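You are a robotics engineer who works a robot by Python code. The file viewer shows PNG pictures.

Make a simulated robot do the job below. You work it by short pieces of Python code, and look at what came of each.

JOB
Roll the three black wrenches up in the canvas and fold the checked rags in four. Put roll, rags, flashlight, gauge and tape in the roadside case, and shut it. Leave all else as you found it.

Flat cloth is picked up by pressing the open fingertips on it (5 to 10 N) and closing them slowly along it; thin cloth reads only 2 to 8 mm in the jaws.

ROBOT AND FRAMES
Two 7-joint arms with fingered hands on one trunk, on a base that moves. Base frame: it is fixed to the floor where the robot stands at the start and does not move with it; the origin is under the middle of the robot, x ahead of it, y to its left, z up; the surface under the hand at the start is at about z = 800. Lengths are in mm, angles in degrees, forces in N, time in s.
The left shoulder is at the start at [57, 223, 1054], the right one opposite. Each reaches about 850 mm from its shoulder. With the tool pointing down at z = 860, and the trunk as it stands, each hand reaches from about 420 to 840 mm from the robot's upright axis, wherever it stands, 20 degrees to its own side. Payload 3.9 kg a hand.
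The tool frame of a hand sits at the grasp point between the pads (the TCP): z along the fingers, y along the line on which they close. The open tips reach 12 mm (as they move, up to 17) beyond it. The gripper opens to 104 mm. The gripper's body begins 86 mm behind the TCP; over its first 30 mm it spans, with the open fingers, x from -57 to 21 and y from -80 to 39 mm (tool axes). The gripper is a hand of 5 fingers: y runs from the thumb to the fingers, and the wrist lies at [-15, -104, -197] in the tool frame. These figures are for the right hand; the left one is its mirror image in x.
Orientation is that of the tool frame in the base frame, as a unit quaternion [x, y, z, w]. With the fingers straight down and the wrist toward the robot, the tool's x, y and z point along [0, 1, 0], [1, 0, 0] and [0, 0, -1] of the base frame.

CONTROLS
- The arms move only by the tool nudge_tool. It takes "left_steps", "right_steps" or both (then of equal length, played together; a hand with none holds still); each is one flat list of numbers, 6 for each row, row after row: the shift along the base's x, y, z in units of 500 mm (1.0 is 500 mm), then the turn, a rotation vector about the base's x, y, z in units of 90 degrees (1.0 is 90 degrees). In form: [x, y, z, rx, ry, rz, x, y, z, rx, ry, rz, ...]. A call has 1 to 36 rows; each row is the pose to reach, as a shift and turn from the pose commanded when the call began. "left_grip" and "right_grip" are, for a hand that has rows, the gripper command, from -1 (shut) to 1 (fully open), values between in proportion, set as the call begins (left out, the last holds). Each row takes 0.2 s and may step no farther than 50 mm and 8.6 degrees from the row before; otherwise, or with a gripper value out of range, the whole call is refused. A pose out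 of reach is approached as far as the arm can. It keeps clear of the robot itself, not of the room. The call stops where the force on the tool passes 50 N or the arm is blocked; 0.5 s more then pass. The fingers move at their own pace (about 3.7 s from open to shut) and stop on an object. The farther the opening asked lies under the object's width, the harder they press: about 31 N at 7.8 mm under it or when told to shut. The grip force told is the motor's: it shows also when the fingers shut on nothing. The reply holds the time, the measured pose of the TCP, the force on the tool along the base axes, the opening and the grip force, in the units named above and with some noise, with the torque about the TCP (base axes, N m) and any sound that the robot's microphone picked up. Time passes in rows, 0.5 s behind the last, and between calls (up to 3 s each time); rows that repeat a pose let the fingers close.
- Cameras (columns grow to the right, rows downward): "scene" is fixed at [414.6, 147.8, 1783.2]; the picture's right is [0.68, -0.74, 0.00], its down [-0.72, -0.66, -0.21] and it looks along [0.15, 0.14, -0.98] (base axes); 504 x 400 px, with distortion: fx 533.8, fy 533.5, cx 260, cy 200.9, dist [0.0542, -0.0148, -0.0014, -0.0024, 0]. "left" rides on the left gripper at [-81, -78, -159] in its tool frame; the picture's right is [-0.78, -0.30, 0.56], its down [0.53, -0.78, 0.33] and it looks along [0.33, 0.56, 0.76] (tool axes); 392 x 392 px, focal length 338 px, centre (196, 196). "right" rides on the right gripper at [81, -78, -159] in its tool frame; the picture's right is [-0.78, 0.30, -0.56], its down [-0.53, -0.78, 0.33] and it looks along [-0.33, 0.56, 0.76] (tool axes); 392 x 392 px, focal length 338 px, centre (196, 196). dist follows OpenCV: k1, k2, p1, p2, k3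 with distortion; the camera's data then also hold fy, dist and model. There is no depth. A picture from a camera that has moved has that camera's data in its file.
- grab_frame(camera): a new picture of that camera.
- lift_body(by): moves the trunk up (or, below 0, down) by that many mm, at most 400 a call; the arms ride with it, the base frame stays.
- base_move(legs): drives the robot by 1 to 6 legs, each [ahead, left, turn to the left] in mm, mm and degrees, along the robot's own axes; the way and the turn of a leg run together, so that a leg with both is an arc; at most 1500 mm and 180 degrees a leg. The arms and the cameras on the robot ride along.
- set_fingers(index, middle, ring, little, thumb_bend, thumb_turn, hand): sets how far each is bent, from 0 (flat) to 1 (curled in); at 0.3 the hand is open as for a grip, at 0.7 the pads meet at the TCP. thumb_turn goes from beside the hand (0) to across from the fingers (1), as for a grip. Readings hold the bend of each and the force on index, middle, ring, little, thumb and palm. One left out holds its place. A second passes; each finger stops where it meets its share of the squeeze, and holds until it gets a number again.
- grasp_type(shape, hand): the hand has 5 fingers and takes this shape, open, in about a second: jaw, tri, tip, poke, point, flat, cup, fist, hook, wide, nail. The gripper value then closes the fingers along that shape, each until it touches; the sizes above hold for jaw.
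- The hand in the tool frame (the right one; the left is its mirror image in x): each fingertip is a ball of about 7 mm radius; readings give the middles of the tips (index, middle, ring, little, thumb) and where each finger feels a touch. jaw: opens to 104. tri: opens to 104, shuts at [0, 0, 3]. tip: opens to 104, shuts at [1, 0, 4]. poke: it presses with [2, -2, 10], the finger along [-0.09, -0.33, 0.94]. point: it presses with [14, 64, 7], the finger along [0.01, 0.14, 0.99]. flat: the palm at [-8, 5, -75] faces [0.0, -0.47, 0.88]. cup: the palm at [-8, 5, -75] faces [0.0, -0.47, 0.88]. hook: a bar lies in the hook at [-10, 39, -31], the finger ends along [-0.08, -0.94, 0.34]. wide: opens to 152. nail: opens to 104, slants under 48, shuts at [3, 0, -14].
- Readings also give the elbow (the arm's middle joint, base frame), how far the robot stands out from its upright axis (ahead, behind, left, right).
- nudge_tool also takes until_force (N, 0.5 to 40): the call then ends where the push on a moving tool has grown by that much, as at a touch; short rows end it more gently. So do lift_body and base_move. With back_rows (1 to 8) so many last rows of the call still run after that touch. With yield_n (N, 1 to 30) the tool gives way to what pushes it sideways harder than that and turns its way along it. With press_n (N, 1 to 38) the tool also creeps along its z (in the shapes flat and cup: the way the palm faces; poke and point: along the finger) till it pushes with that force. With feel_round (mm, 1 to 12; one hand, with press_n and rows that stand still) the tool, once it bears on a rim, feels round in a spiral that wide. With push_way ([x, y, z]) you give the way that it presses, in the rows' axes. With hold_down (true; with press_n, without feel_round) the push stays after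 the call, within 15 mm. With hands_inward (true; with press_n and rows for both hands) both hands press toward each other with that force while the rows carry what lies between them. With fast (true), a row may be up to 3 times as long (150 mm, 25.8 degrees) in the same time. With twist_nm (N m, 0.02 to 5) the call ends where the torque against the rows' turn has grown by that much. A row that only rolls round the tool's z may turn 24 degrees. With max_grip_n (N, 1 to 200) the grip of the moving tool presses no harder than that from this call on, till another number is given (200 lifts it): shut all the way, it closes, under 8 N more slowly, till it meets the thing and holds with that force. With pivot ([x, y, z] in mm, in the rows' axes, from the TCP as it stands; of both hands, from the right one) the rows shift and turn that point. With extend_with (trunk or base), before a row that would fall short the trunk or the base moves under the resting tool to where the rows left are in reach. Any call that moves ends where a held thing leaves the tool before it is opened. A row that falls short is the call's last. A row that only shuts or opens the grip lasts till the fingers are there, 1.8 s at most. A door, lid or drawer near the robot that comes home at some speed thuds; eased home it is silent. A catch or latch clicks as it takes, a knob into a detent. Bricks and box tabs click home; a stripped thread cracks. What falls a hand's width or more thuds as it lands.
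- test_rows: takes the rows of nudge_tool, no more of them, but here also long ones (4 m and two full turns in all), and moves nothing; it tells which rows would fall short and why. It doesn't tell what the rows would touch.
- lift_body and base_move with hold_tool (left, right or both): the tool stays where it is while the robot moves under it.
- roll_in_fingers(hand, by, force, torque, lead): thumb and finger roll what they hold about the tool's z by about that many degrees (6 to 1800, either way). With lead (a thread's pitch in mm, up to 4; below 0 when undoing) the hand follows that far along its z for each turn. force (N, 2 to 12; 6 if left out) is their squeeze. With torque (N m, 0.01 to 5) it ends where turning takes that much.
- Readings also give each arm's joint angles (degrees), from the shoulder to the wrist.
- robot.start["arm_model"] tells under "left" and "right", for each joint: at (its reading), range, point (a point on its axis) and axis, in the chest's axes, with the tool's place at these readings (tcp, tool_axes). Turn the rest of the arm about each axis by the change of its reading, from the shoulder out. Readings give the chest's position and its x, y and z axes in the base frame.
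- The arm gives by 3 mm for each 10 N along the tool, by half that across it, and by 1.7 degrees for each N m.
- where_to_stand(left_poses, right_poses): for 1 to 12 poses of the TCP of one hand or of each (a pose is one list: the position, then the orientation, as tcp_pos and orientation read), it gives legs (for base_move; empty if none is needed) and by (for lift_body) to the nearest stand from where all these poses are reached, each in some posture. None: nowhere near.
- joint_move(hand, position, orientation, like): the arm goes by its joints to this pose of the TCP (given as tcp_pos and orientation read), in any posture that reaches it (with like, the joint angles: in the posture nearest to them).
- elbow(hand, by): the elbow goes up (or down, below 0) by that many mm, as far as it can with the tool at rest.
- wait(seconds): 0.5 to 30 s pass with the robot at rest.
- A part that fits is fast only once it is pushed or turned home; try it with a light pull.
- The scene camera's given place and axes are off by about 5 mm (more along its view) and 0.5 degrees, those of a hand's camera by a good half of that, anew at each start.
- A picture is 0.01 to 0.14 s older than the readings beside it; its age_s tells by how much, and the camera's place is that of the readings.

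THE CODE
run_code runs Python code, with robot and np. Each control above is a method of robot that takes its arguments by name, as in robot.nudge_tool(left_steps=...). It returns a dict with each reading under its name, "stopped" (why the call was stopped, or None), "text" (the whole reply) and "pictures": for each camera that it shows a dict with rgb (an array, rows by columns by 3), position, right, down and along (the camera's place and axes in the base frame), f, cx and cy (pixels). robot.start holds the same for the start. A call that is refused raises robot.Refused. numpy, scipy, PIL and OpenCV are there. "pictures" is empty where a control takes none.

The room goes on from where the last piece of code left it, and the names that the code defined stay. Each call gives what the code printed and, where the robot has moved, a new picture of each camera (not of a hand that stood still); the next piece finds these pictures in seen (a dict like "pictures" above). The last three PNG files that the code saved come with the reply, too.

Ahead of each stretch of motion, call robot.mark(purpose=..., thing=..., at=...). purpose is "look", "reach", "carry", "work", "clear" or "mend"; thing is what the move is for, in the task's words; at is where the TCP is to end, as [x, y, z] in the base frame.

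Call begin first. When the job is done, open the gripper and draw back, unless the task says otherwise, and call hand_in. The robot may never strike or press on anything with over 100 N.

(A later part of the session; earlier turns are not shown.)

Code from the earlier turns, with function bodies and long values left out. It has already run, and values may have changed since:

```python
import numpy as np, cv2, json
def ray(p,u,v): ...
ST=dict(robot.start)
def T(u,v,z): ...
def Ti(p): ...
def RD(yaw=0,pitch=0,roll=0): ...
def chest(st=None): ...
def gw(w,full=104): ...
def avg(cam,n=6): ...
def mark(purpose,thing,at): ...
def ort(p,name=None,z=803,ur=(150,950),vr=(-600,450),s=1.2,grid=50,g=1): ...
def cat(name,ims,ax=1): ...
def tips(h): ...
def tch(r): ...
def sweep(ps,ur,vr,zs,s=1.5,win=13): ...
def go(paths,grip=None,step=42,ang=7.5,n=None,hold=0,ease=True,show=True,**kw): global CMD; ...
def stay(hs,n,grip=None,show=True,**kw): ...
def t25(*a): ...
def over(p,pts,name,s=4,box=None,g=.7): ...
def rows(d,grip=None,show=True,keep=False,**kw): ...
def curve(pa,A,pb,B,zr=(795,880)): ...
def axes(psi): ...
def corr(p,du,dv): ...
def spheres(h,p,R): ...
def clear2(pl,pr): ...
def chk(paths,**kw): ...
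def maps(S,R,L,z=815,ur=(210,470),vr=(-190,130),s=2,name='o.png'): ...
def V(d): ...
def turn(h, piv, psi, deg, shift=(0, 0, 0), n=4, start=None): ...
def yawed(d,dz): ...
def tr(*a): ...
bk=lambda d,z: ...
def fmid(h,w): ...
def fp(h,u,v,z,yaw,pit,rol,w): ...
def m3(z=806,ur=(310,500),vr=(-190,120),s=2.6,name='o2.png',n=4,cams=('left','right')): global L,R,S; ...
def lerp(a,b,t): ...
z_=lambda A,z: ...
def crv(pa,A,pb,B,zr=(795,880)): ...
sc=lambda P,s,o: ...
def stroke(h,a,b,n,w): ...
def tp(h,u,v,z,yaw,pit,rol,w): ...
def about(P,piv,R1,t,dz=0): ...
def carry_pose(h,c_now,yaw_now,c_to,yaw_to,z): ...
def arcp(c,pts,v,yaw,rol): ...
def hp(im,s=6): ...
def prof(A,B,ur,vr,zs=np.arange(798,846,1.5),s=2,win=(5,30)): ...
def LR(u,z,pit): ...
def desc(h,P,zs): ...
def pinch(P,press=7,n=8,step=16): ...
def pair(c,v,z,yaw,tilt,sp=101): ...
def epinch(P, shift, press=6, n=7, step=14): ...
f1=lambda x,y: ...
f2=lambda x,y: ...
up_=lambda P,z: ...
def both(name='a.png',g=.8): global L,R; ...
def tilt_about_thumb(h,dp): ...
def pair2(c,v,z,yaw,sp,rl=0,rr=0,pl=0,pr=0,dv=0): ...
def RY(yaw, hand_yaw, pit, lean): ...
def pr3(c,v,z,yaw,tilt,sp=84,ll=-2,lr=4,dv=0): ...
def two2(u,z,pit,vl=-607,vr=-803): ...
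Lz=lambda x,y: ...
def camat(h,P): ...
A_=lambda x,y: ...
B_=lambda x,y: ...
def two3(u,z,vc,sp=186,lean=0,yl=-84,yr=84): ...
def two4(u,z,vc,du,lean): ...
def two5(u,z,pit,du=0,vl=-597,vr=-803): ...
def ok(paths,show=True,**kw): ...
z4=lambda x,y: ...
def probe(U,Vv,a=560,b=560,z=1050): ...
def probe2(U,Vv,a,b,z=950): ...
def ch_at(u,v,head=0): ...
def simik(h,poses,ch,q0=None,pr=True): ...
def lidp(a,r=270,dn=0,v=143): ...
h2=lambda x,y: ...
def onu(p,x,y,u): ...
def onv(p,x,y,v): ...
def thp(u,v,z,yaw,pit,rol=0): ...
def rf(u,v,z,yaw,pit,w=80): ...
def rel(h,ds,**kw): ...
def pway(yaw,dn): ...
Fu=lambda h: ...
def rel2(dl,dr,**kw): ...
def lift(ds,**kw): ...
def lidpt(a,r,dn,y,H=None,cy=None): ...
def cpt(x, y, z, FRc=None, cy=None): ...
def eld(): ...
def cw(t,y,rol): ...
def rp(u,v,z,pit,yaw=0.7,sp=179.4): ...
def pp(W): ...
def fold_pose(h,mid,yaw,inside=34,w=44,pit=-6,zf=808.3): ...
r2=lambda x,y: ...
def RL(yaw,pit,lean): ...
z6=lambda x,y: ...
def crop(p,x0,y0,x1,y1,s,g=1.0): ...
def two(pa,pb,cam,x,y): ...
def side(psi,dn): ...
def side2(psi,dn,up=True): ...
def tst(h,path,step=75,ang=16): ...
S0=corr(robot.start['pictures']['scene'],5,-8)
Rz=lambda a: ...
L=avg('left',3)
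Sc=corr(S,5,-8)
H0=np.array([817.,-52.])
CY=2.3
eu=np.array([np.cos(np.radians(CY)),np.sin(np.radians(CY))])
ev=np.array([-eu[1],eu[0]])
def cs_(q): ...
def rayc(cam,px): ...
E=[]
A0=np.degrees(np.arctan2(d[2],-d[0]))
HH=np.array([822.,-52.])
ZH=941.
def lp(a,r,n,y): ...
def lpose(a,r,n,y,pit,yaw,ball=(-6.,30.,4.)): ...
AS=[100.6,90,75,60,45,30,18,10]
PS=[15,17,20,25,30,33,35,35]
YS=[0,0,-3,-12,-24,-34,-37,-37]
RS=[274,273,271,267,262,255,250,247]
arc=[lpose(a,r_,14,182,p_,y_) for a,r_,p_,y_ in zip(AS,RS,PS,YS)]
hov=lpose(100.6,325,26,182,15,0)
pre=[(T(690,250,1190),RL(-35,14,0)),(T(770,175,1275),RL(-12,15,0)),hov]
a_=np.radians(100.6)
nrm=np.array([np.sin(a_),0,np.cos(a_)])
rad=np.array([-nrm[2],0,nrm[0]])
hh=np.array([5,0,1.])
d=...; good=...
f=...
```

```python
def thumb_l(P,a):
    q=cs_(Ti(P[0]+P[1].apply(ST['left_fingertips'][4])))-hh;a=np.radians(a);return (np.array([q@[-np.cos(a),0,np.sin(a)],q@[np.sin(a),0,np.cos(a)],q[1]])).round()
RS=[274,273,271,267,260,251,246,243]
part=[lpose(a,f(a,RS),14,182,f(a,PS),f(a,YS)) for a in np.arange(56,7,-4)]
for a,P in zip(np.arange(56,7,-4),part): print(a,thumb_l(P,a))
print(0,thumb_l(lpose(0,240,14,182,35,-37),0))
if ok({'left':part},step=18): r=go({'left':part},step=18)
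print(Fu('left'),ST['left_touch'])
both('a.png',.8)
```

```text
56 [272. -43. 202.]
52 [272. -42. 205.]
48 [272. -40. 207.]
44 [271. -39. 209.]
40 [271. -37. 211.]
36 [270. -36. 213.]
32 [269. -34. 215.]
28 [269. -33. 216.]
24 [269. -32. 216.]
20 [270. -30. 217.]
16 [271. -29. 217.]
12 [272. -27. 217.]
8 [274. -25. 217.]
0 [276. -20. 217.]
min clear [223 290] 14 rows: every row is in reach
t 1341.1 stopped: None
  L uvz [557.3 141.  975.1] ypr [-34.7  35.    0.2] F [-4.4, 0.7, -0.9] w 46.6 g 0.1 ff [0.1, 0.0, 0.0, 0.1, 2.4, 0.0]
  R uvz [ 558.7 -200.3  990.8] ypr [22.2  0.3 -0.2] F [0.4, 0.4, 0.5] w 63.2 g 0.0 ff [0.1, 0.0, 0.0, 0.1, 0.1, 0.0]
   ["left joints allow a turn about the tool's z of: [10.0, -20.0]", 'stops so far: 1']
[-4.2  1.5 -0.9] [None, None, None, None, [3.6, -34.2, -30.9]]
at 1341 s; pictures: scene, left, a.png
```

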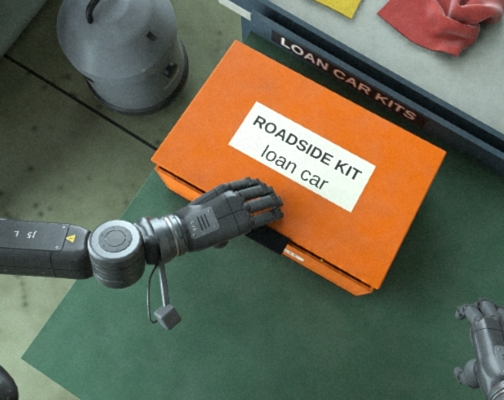

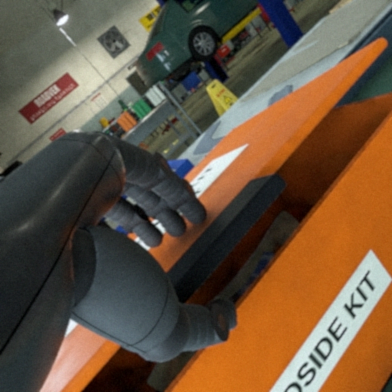

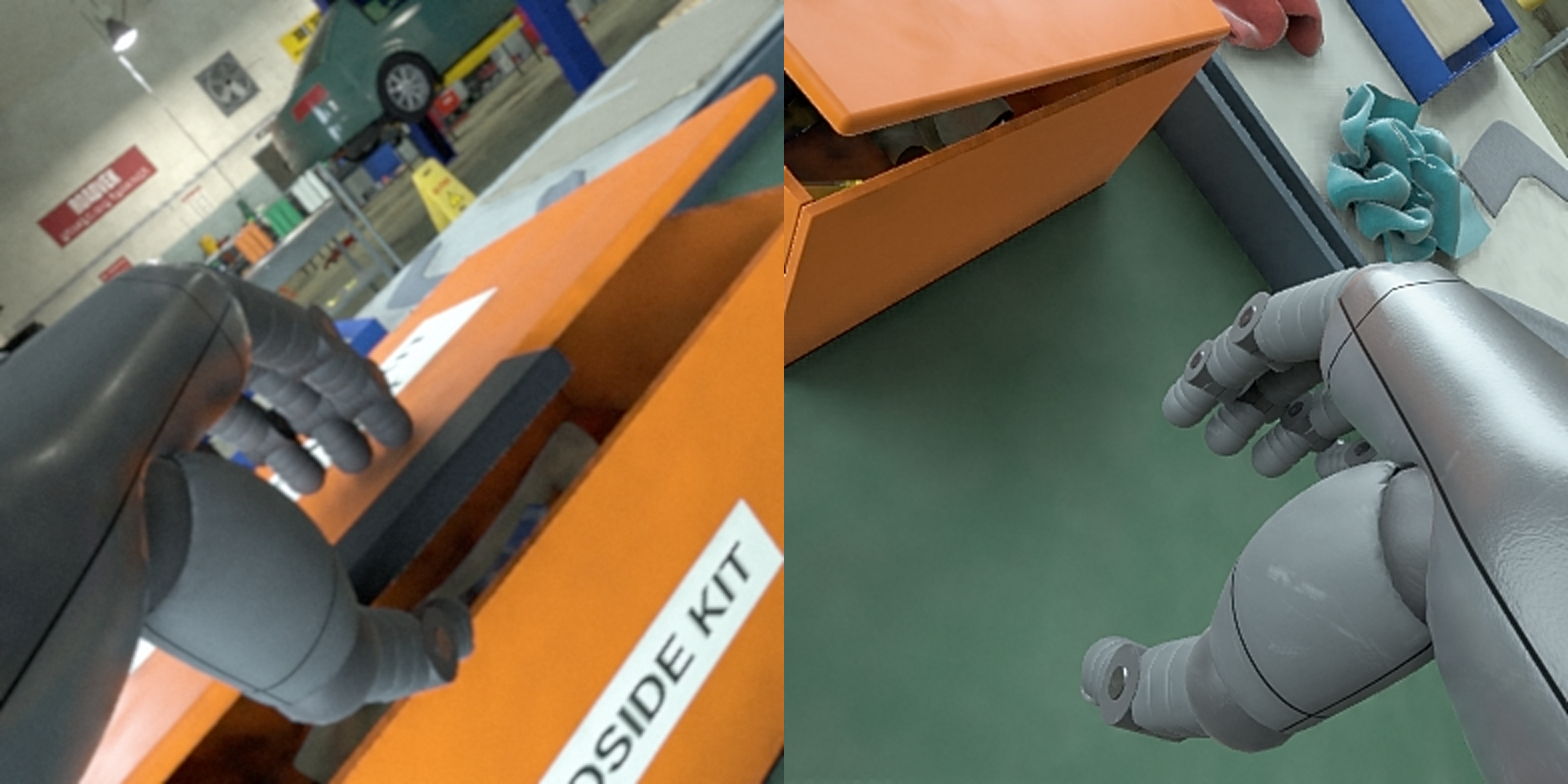

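```python
part=[lpose(5,246,14,182,35,-37),lpose(2.2,250,14,182,35,-37)]
if ok({'left':part},step=5): r=go({'left':part},step=5)
print(r['text'][-300:] if 'sound' in r['text'] else 'no sound',Fu('left'),ST['left_touch'])
r=rel('left',[[0,0,-2*i] for i in range(1,13)],until_force=28)
print(r['text']);print(tips('left').round(1),Fu('left'),ST['left_touch'])
both('a.png',.8)
```

```text
min clear [286 289] 7 rows: every row is in reach
t 1343.0 stopped: None
  L uvz [548.2 140.2 951.6] ypr [-34.8  35.1   0.1] F [-1.5, 1.8, 3.0] w 45.8 g 0.1 ff [1.2, 1.6, 0.0, 0.0, 0.0, 0.0]
  R uvz [ 559.  -200.5  990.7] ypr [22.2  0.3 -0.2] F [0.3, 0.3, 0.4] w 63.2 g 0.2 ff [0.1, 0.0, 0.0, 0.0, 0.0, 0.0]
   ["left joints allow a turn about the tool's z of: [20.0, -20.0]", 'stops so far: 1']
no sound [-1.2  2.   3. ] [[-6.4, 25.8, 8.7], [6.6, 29.6, 12.0], None, None, None]
t 1345.8 stopped: None
  L uvz [547.3 140.4 939.5] ypr [-34.8  36.9   0.9] F [-5.3, 4.4, 22.3] w 47.2 g 0.0 ff [2.3, 19.7, 0.1, 0.0, 0.0, 0.0]
  R uvz [ 557.1 -200.4  991.5] ypr [22.2  0.4 -0.3] F [0.3, 0.3, 0.3] w 63.2 g 0.0 ff [0.0, 0.0, 0.0, 0.0, 0.0, 0.0]
   ["left joints allow a turn about the tool's z of: [20.0, -40.0]", 'heard: click', 'stops so far: 1']
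time: 1345.8
left_tcp_pos: [513.4, 236.0, 939.5]
left_orientation: [0.799, 0.511, 0.177, 0.262]
left_ft_force: [-5.3, 4.4, 22.3]
left_wrist_torque: [-0.23, -0.85, 0.1]
left_width: 47.2
left_gripper_force: 0.0
left_shape: jaw
left_bend: [0.52, 0.51, 0.52, 0.53, 0.53, 1.0]
left_finger forces: [2.3, 19.7, 0.1, 0.0, 0.0, 0.0]
left_fingertips: [[-5.8, 29.5, 3.5], [11.2, 31.4, 3.4], [28.0, 31.1, -0.7], [44.2, 32.1, -12.2], [0.7, -30.3, 3.1]]
left_touch: [[-6.5, 28.3, 8.7], [8.7, 30.7, 10.3], -, -, -]
left_joint angles: [39.9, 75.6, -66.4, 137.2, -11.9, -27.2, 78.6]
left_elbow: [139.0, 553.0, 1096.0]
right_tcp_pos: [584.0, -97.6, 991.5]
right_orientation: [0.481, 0.877, 0.002, 0.004]
right_ft_force: [0.3, 0.3, 0.3]
right_wrist_torque: [-0.05, 0.08, -0.06]
right_width: 63.2
right_gripper_force: 0.0
right_shape: jaw
right_bend: [0.45, 0.45, 0.46, 0.45, 0.46, 0.99]
right_finger forces: [0.0, 0.0, 0.0, 0.0, 0.0, 0.0]
right_fingertips: [[6.2, 39.3, 4.2], [-10.9, 38.3, 3.6], [-26.8, 38.5, 1.2], [-42.8, 42.5, -12.5], [-0.4, -39.8, 2.8]]
right_joint angles: [92.3, 63.0, -85.8, 130.0, 65.0, -67.3, 49.3]
right_elbow: [418.0, -456.0, 1170.0]
left joints allow a turn about the tool's z of: [20.0, -40.0]
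trunk travel left (down, up): [-285.0, 106.0]
robot x, y, heading: [146.2, 11.1, 10.0]
stands out: [490.0, 380.0, 600.0, 570.0]
chest position: [124.4, 6.7, 1170.3]
chest axes: [[0.9841, 0.1729, -0.0401], [-0.173, 0.9849, -0.0002], [0.0394, 0.0071, 0.9992]]
heard: click
stops so far: 1
[[565.  120.8 954.3]
 [575.9 133.9 955.8]
 [583.2 149.2 959.1]
 [587.4 165.8 969.2]
 [529.5 154.  918.9]] [-4.4  5.3 22.3] [[-6.5, 28.3, 8.7], [8.7, 30.7, 10.3], None, None, None]
at 1346 s; pictures: scene, left, a.png
```

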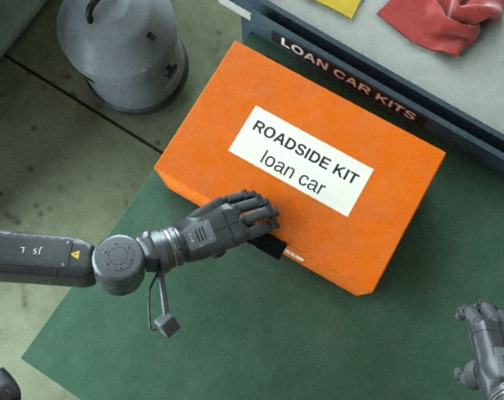

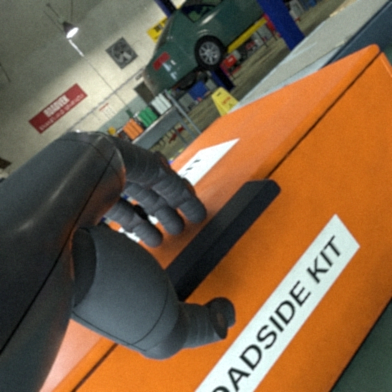

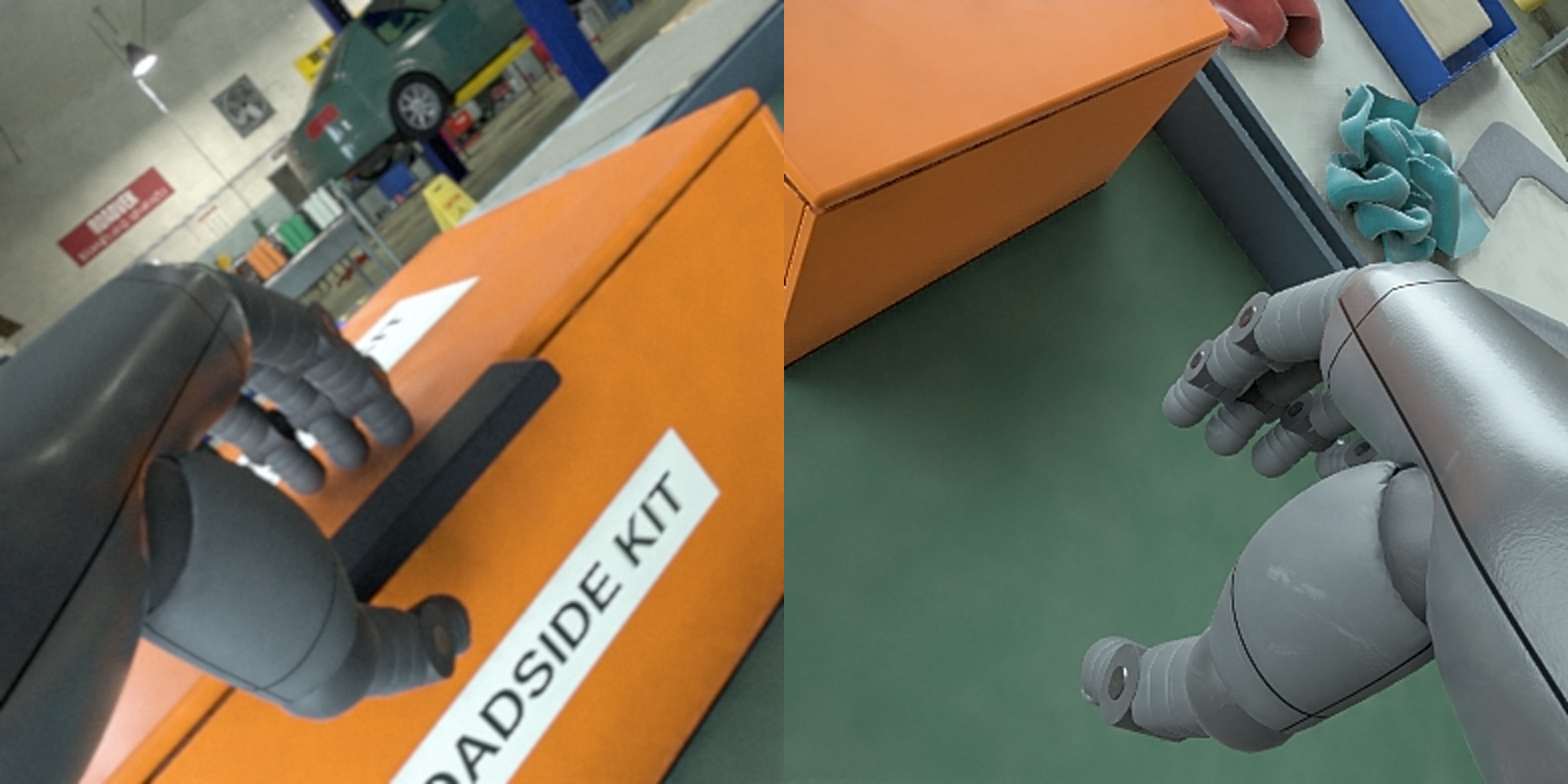

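```python
mark('clear','lid of the roadside case',T(500,330,1030))
r=rel('left',[[0,0,9],[-3,2,17],[-12,12,21],[-24,32,25],[-34,58,38],[-42,90,60],[-47,125,82],[-49,158,96],[-50,178,101],[-50,185,102]])
print(r['text'].split('\n')[-3:])
both('a.png',.9);S=avg('scene',8);Sc=corr(S,5,-8)
cat('c.png',[ort(S0,None,z=948,ur=(500,880),vr=(-130,420),s=1.4),ort(Sc,None,z=948,ur=(500,880),vr=(-130,420),s=1.4)])
cat('s.png',[cv2.resize(robot.start['pictures']['scene']['rgb'],None,fx=1.6,fy=1.6,interpolation=cv2.INTER_CUBIC),cv2.resize(S['rgb'],None,fx=1.6,fy=1.6,interpolation=cv2.INTER_CUBIC)])
```

```text
t 1349.0 stopped: None
  L uvz [ 497.7  324.8 1028.3] ypr [-34.9  35.    0.2] F [-2.2, 1.2, 0.2] w 45.4 g 0.0 ff [0.0, 0.0, 0.1, 0.0, 0.0, 0.0]
  R uvz [ 558.2 -199.9  991.1] ypr [22.2  0.3 -0.3] F [0.3, 0.5, 0.5] w 63.2 g 0.1 ff [0.1, 0.0, 0.1, 0.1, 0.0, 0.0]
   ["left joints allow a turn about the tool's z of: [230.0, -30.0]", 'stops so far: 1']
['chest position: [126.0, 7.5, 1170.2]', 'chest axes: [[0.9841, 0.1727, -0.0417], [-0.1729, 0.9849, -0.0006], [0.041, 0.0078, 0.9991]]', 'stops so far: 1']
at 1349 s; pictures: scene, left, a.png, c.png, s.png
```

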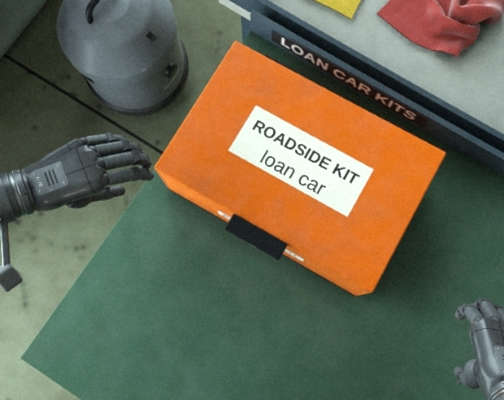

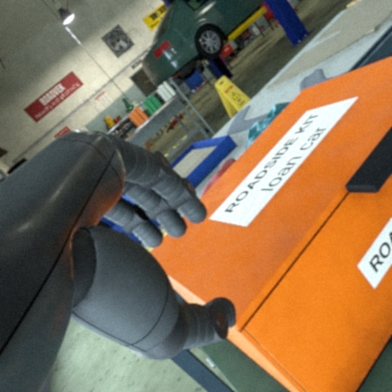

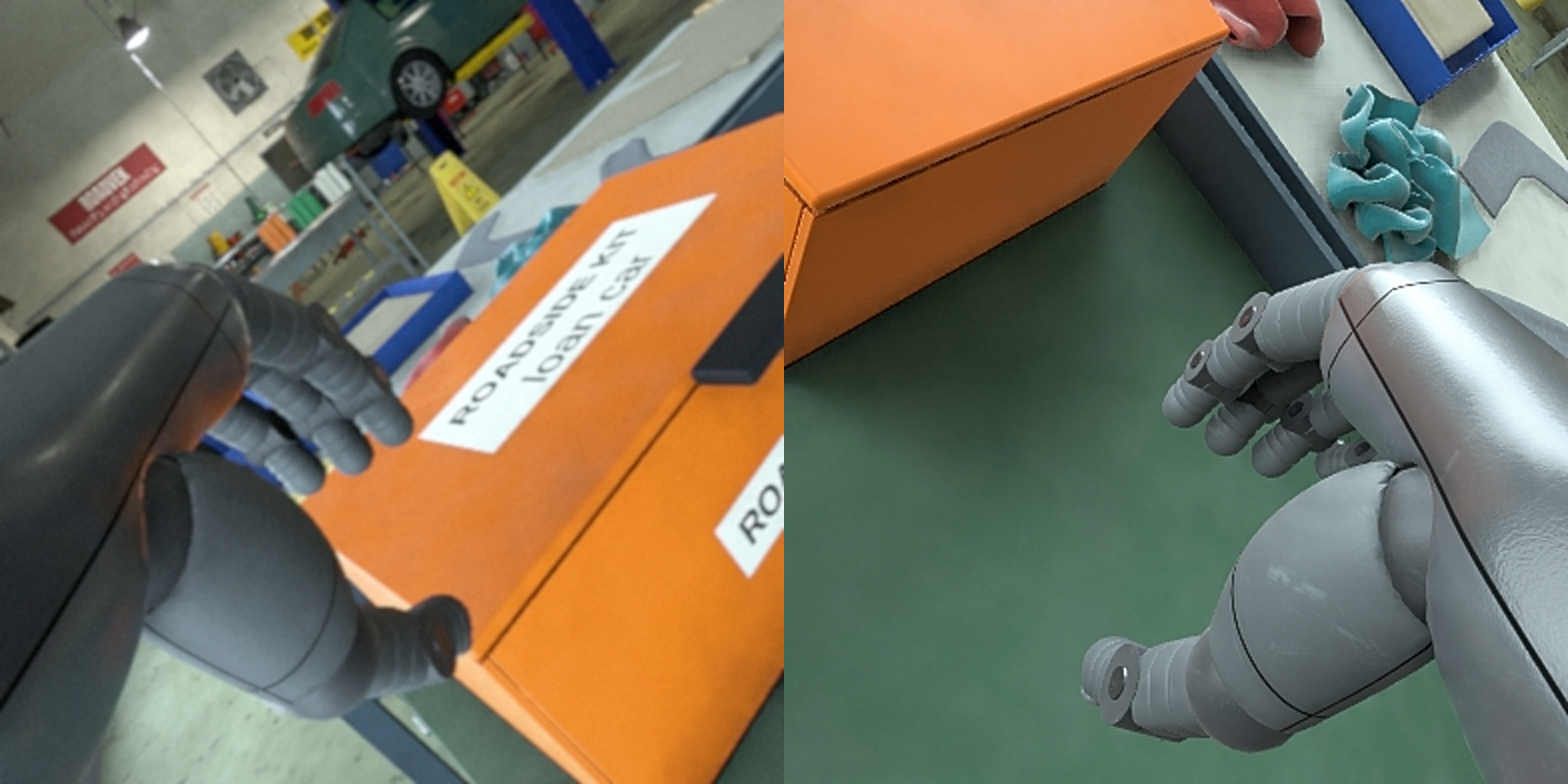

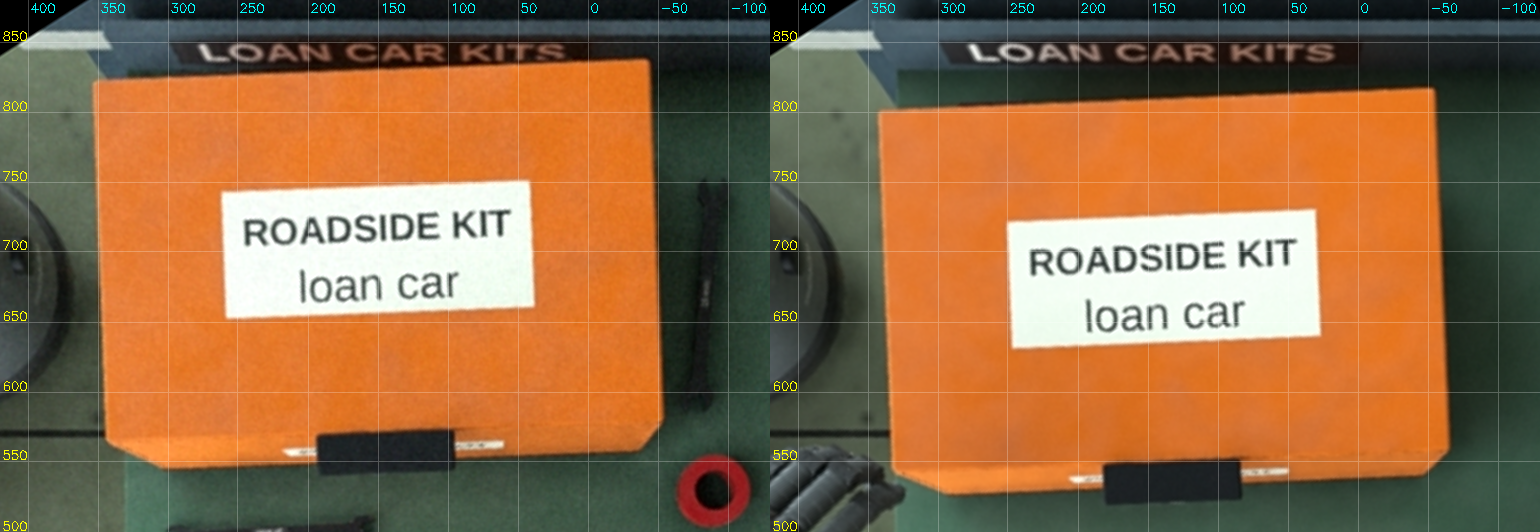

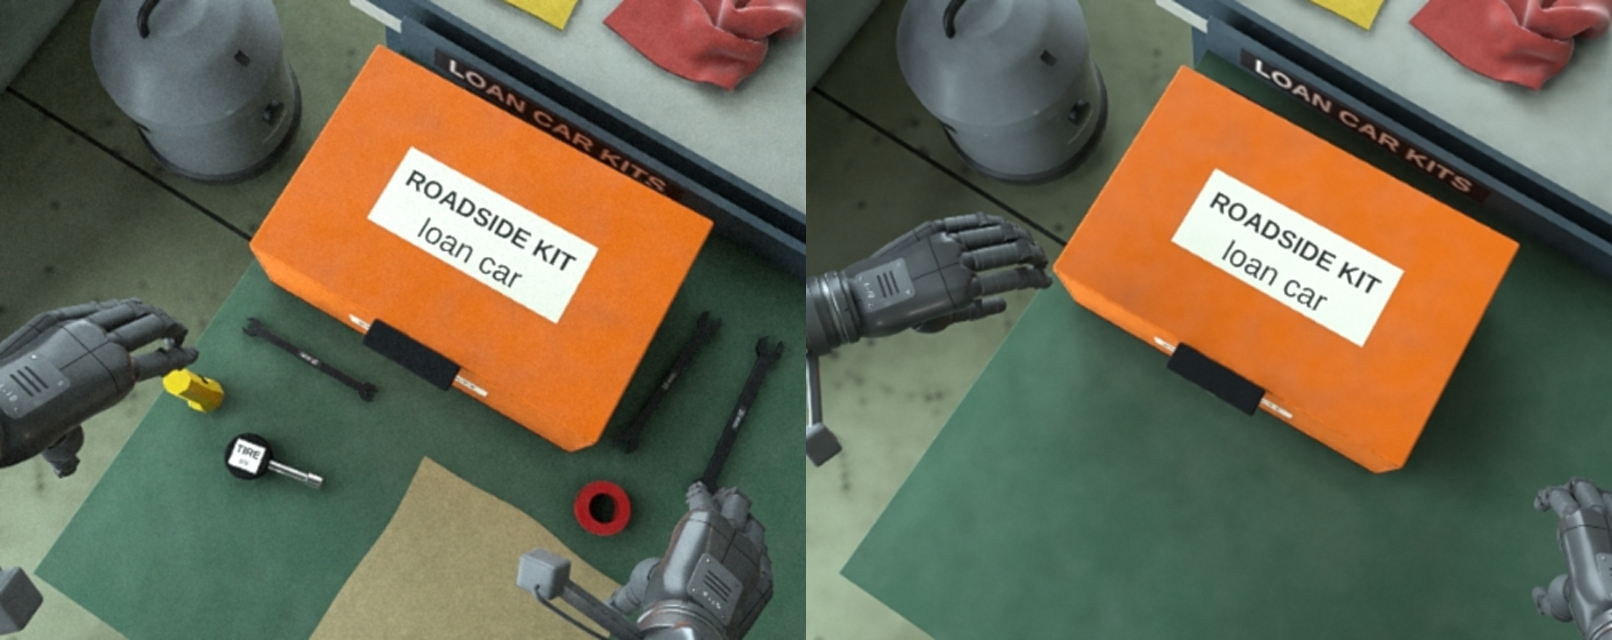

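Request:
hand_in()

```text
Handed in.
```

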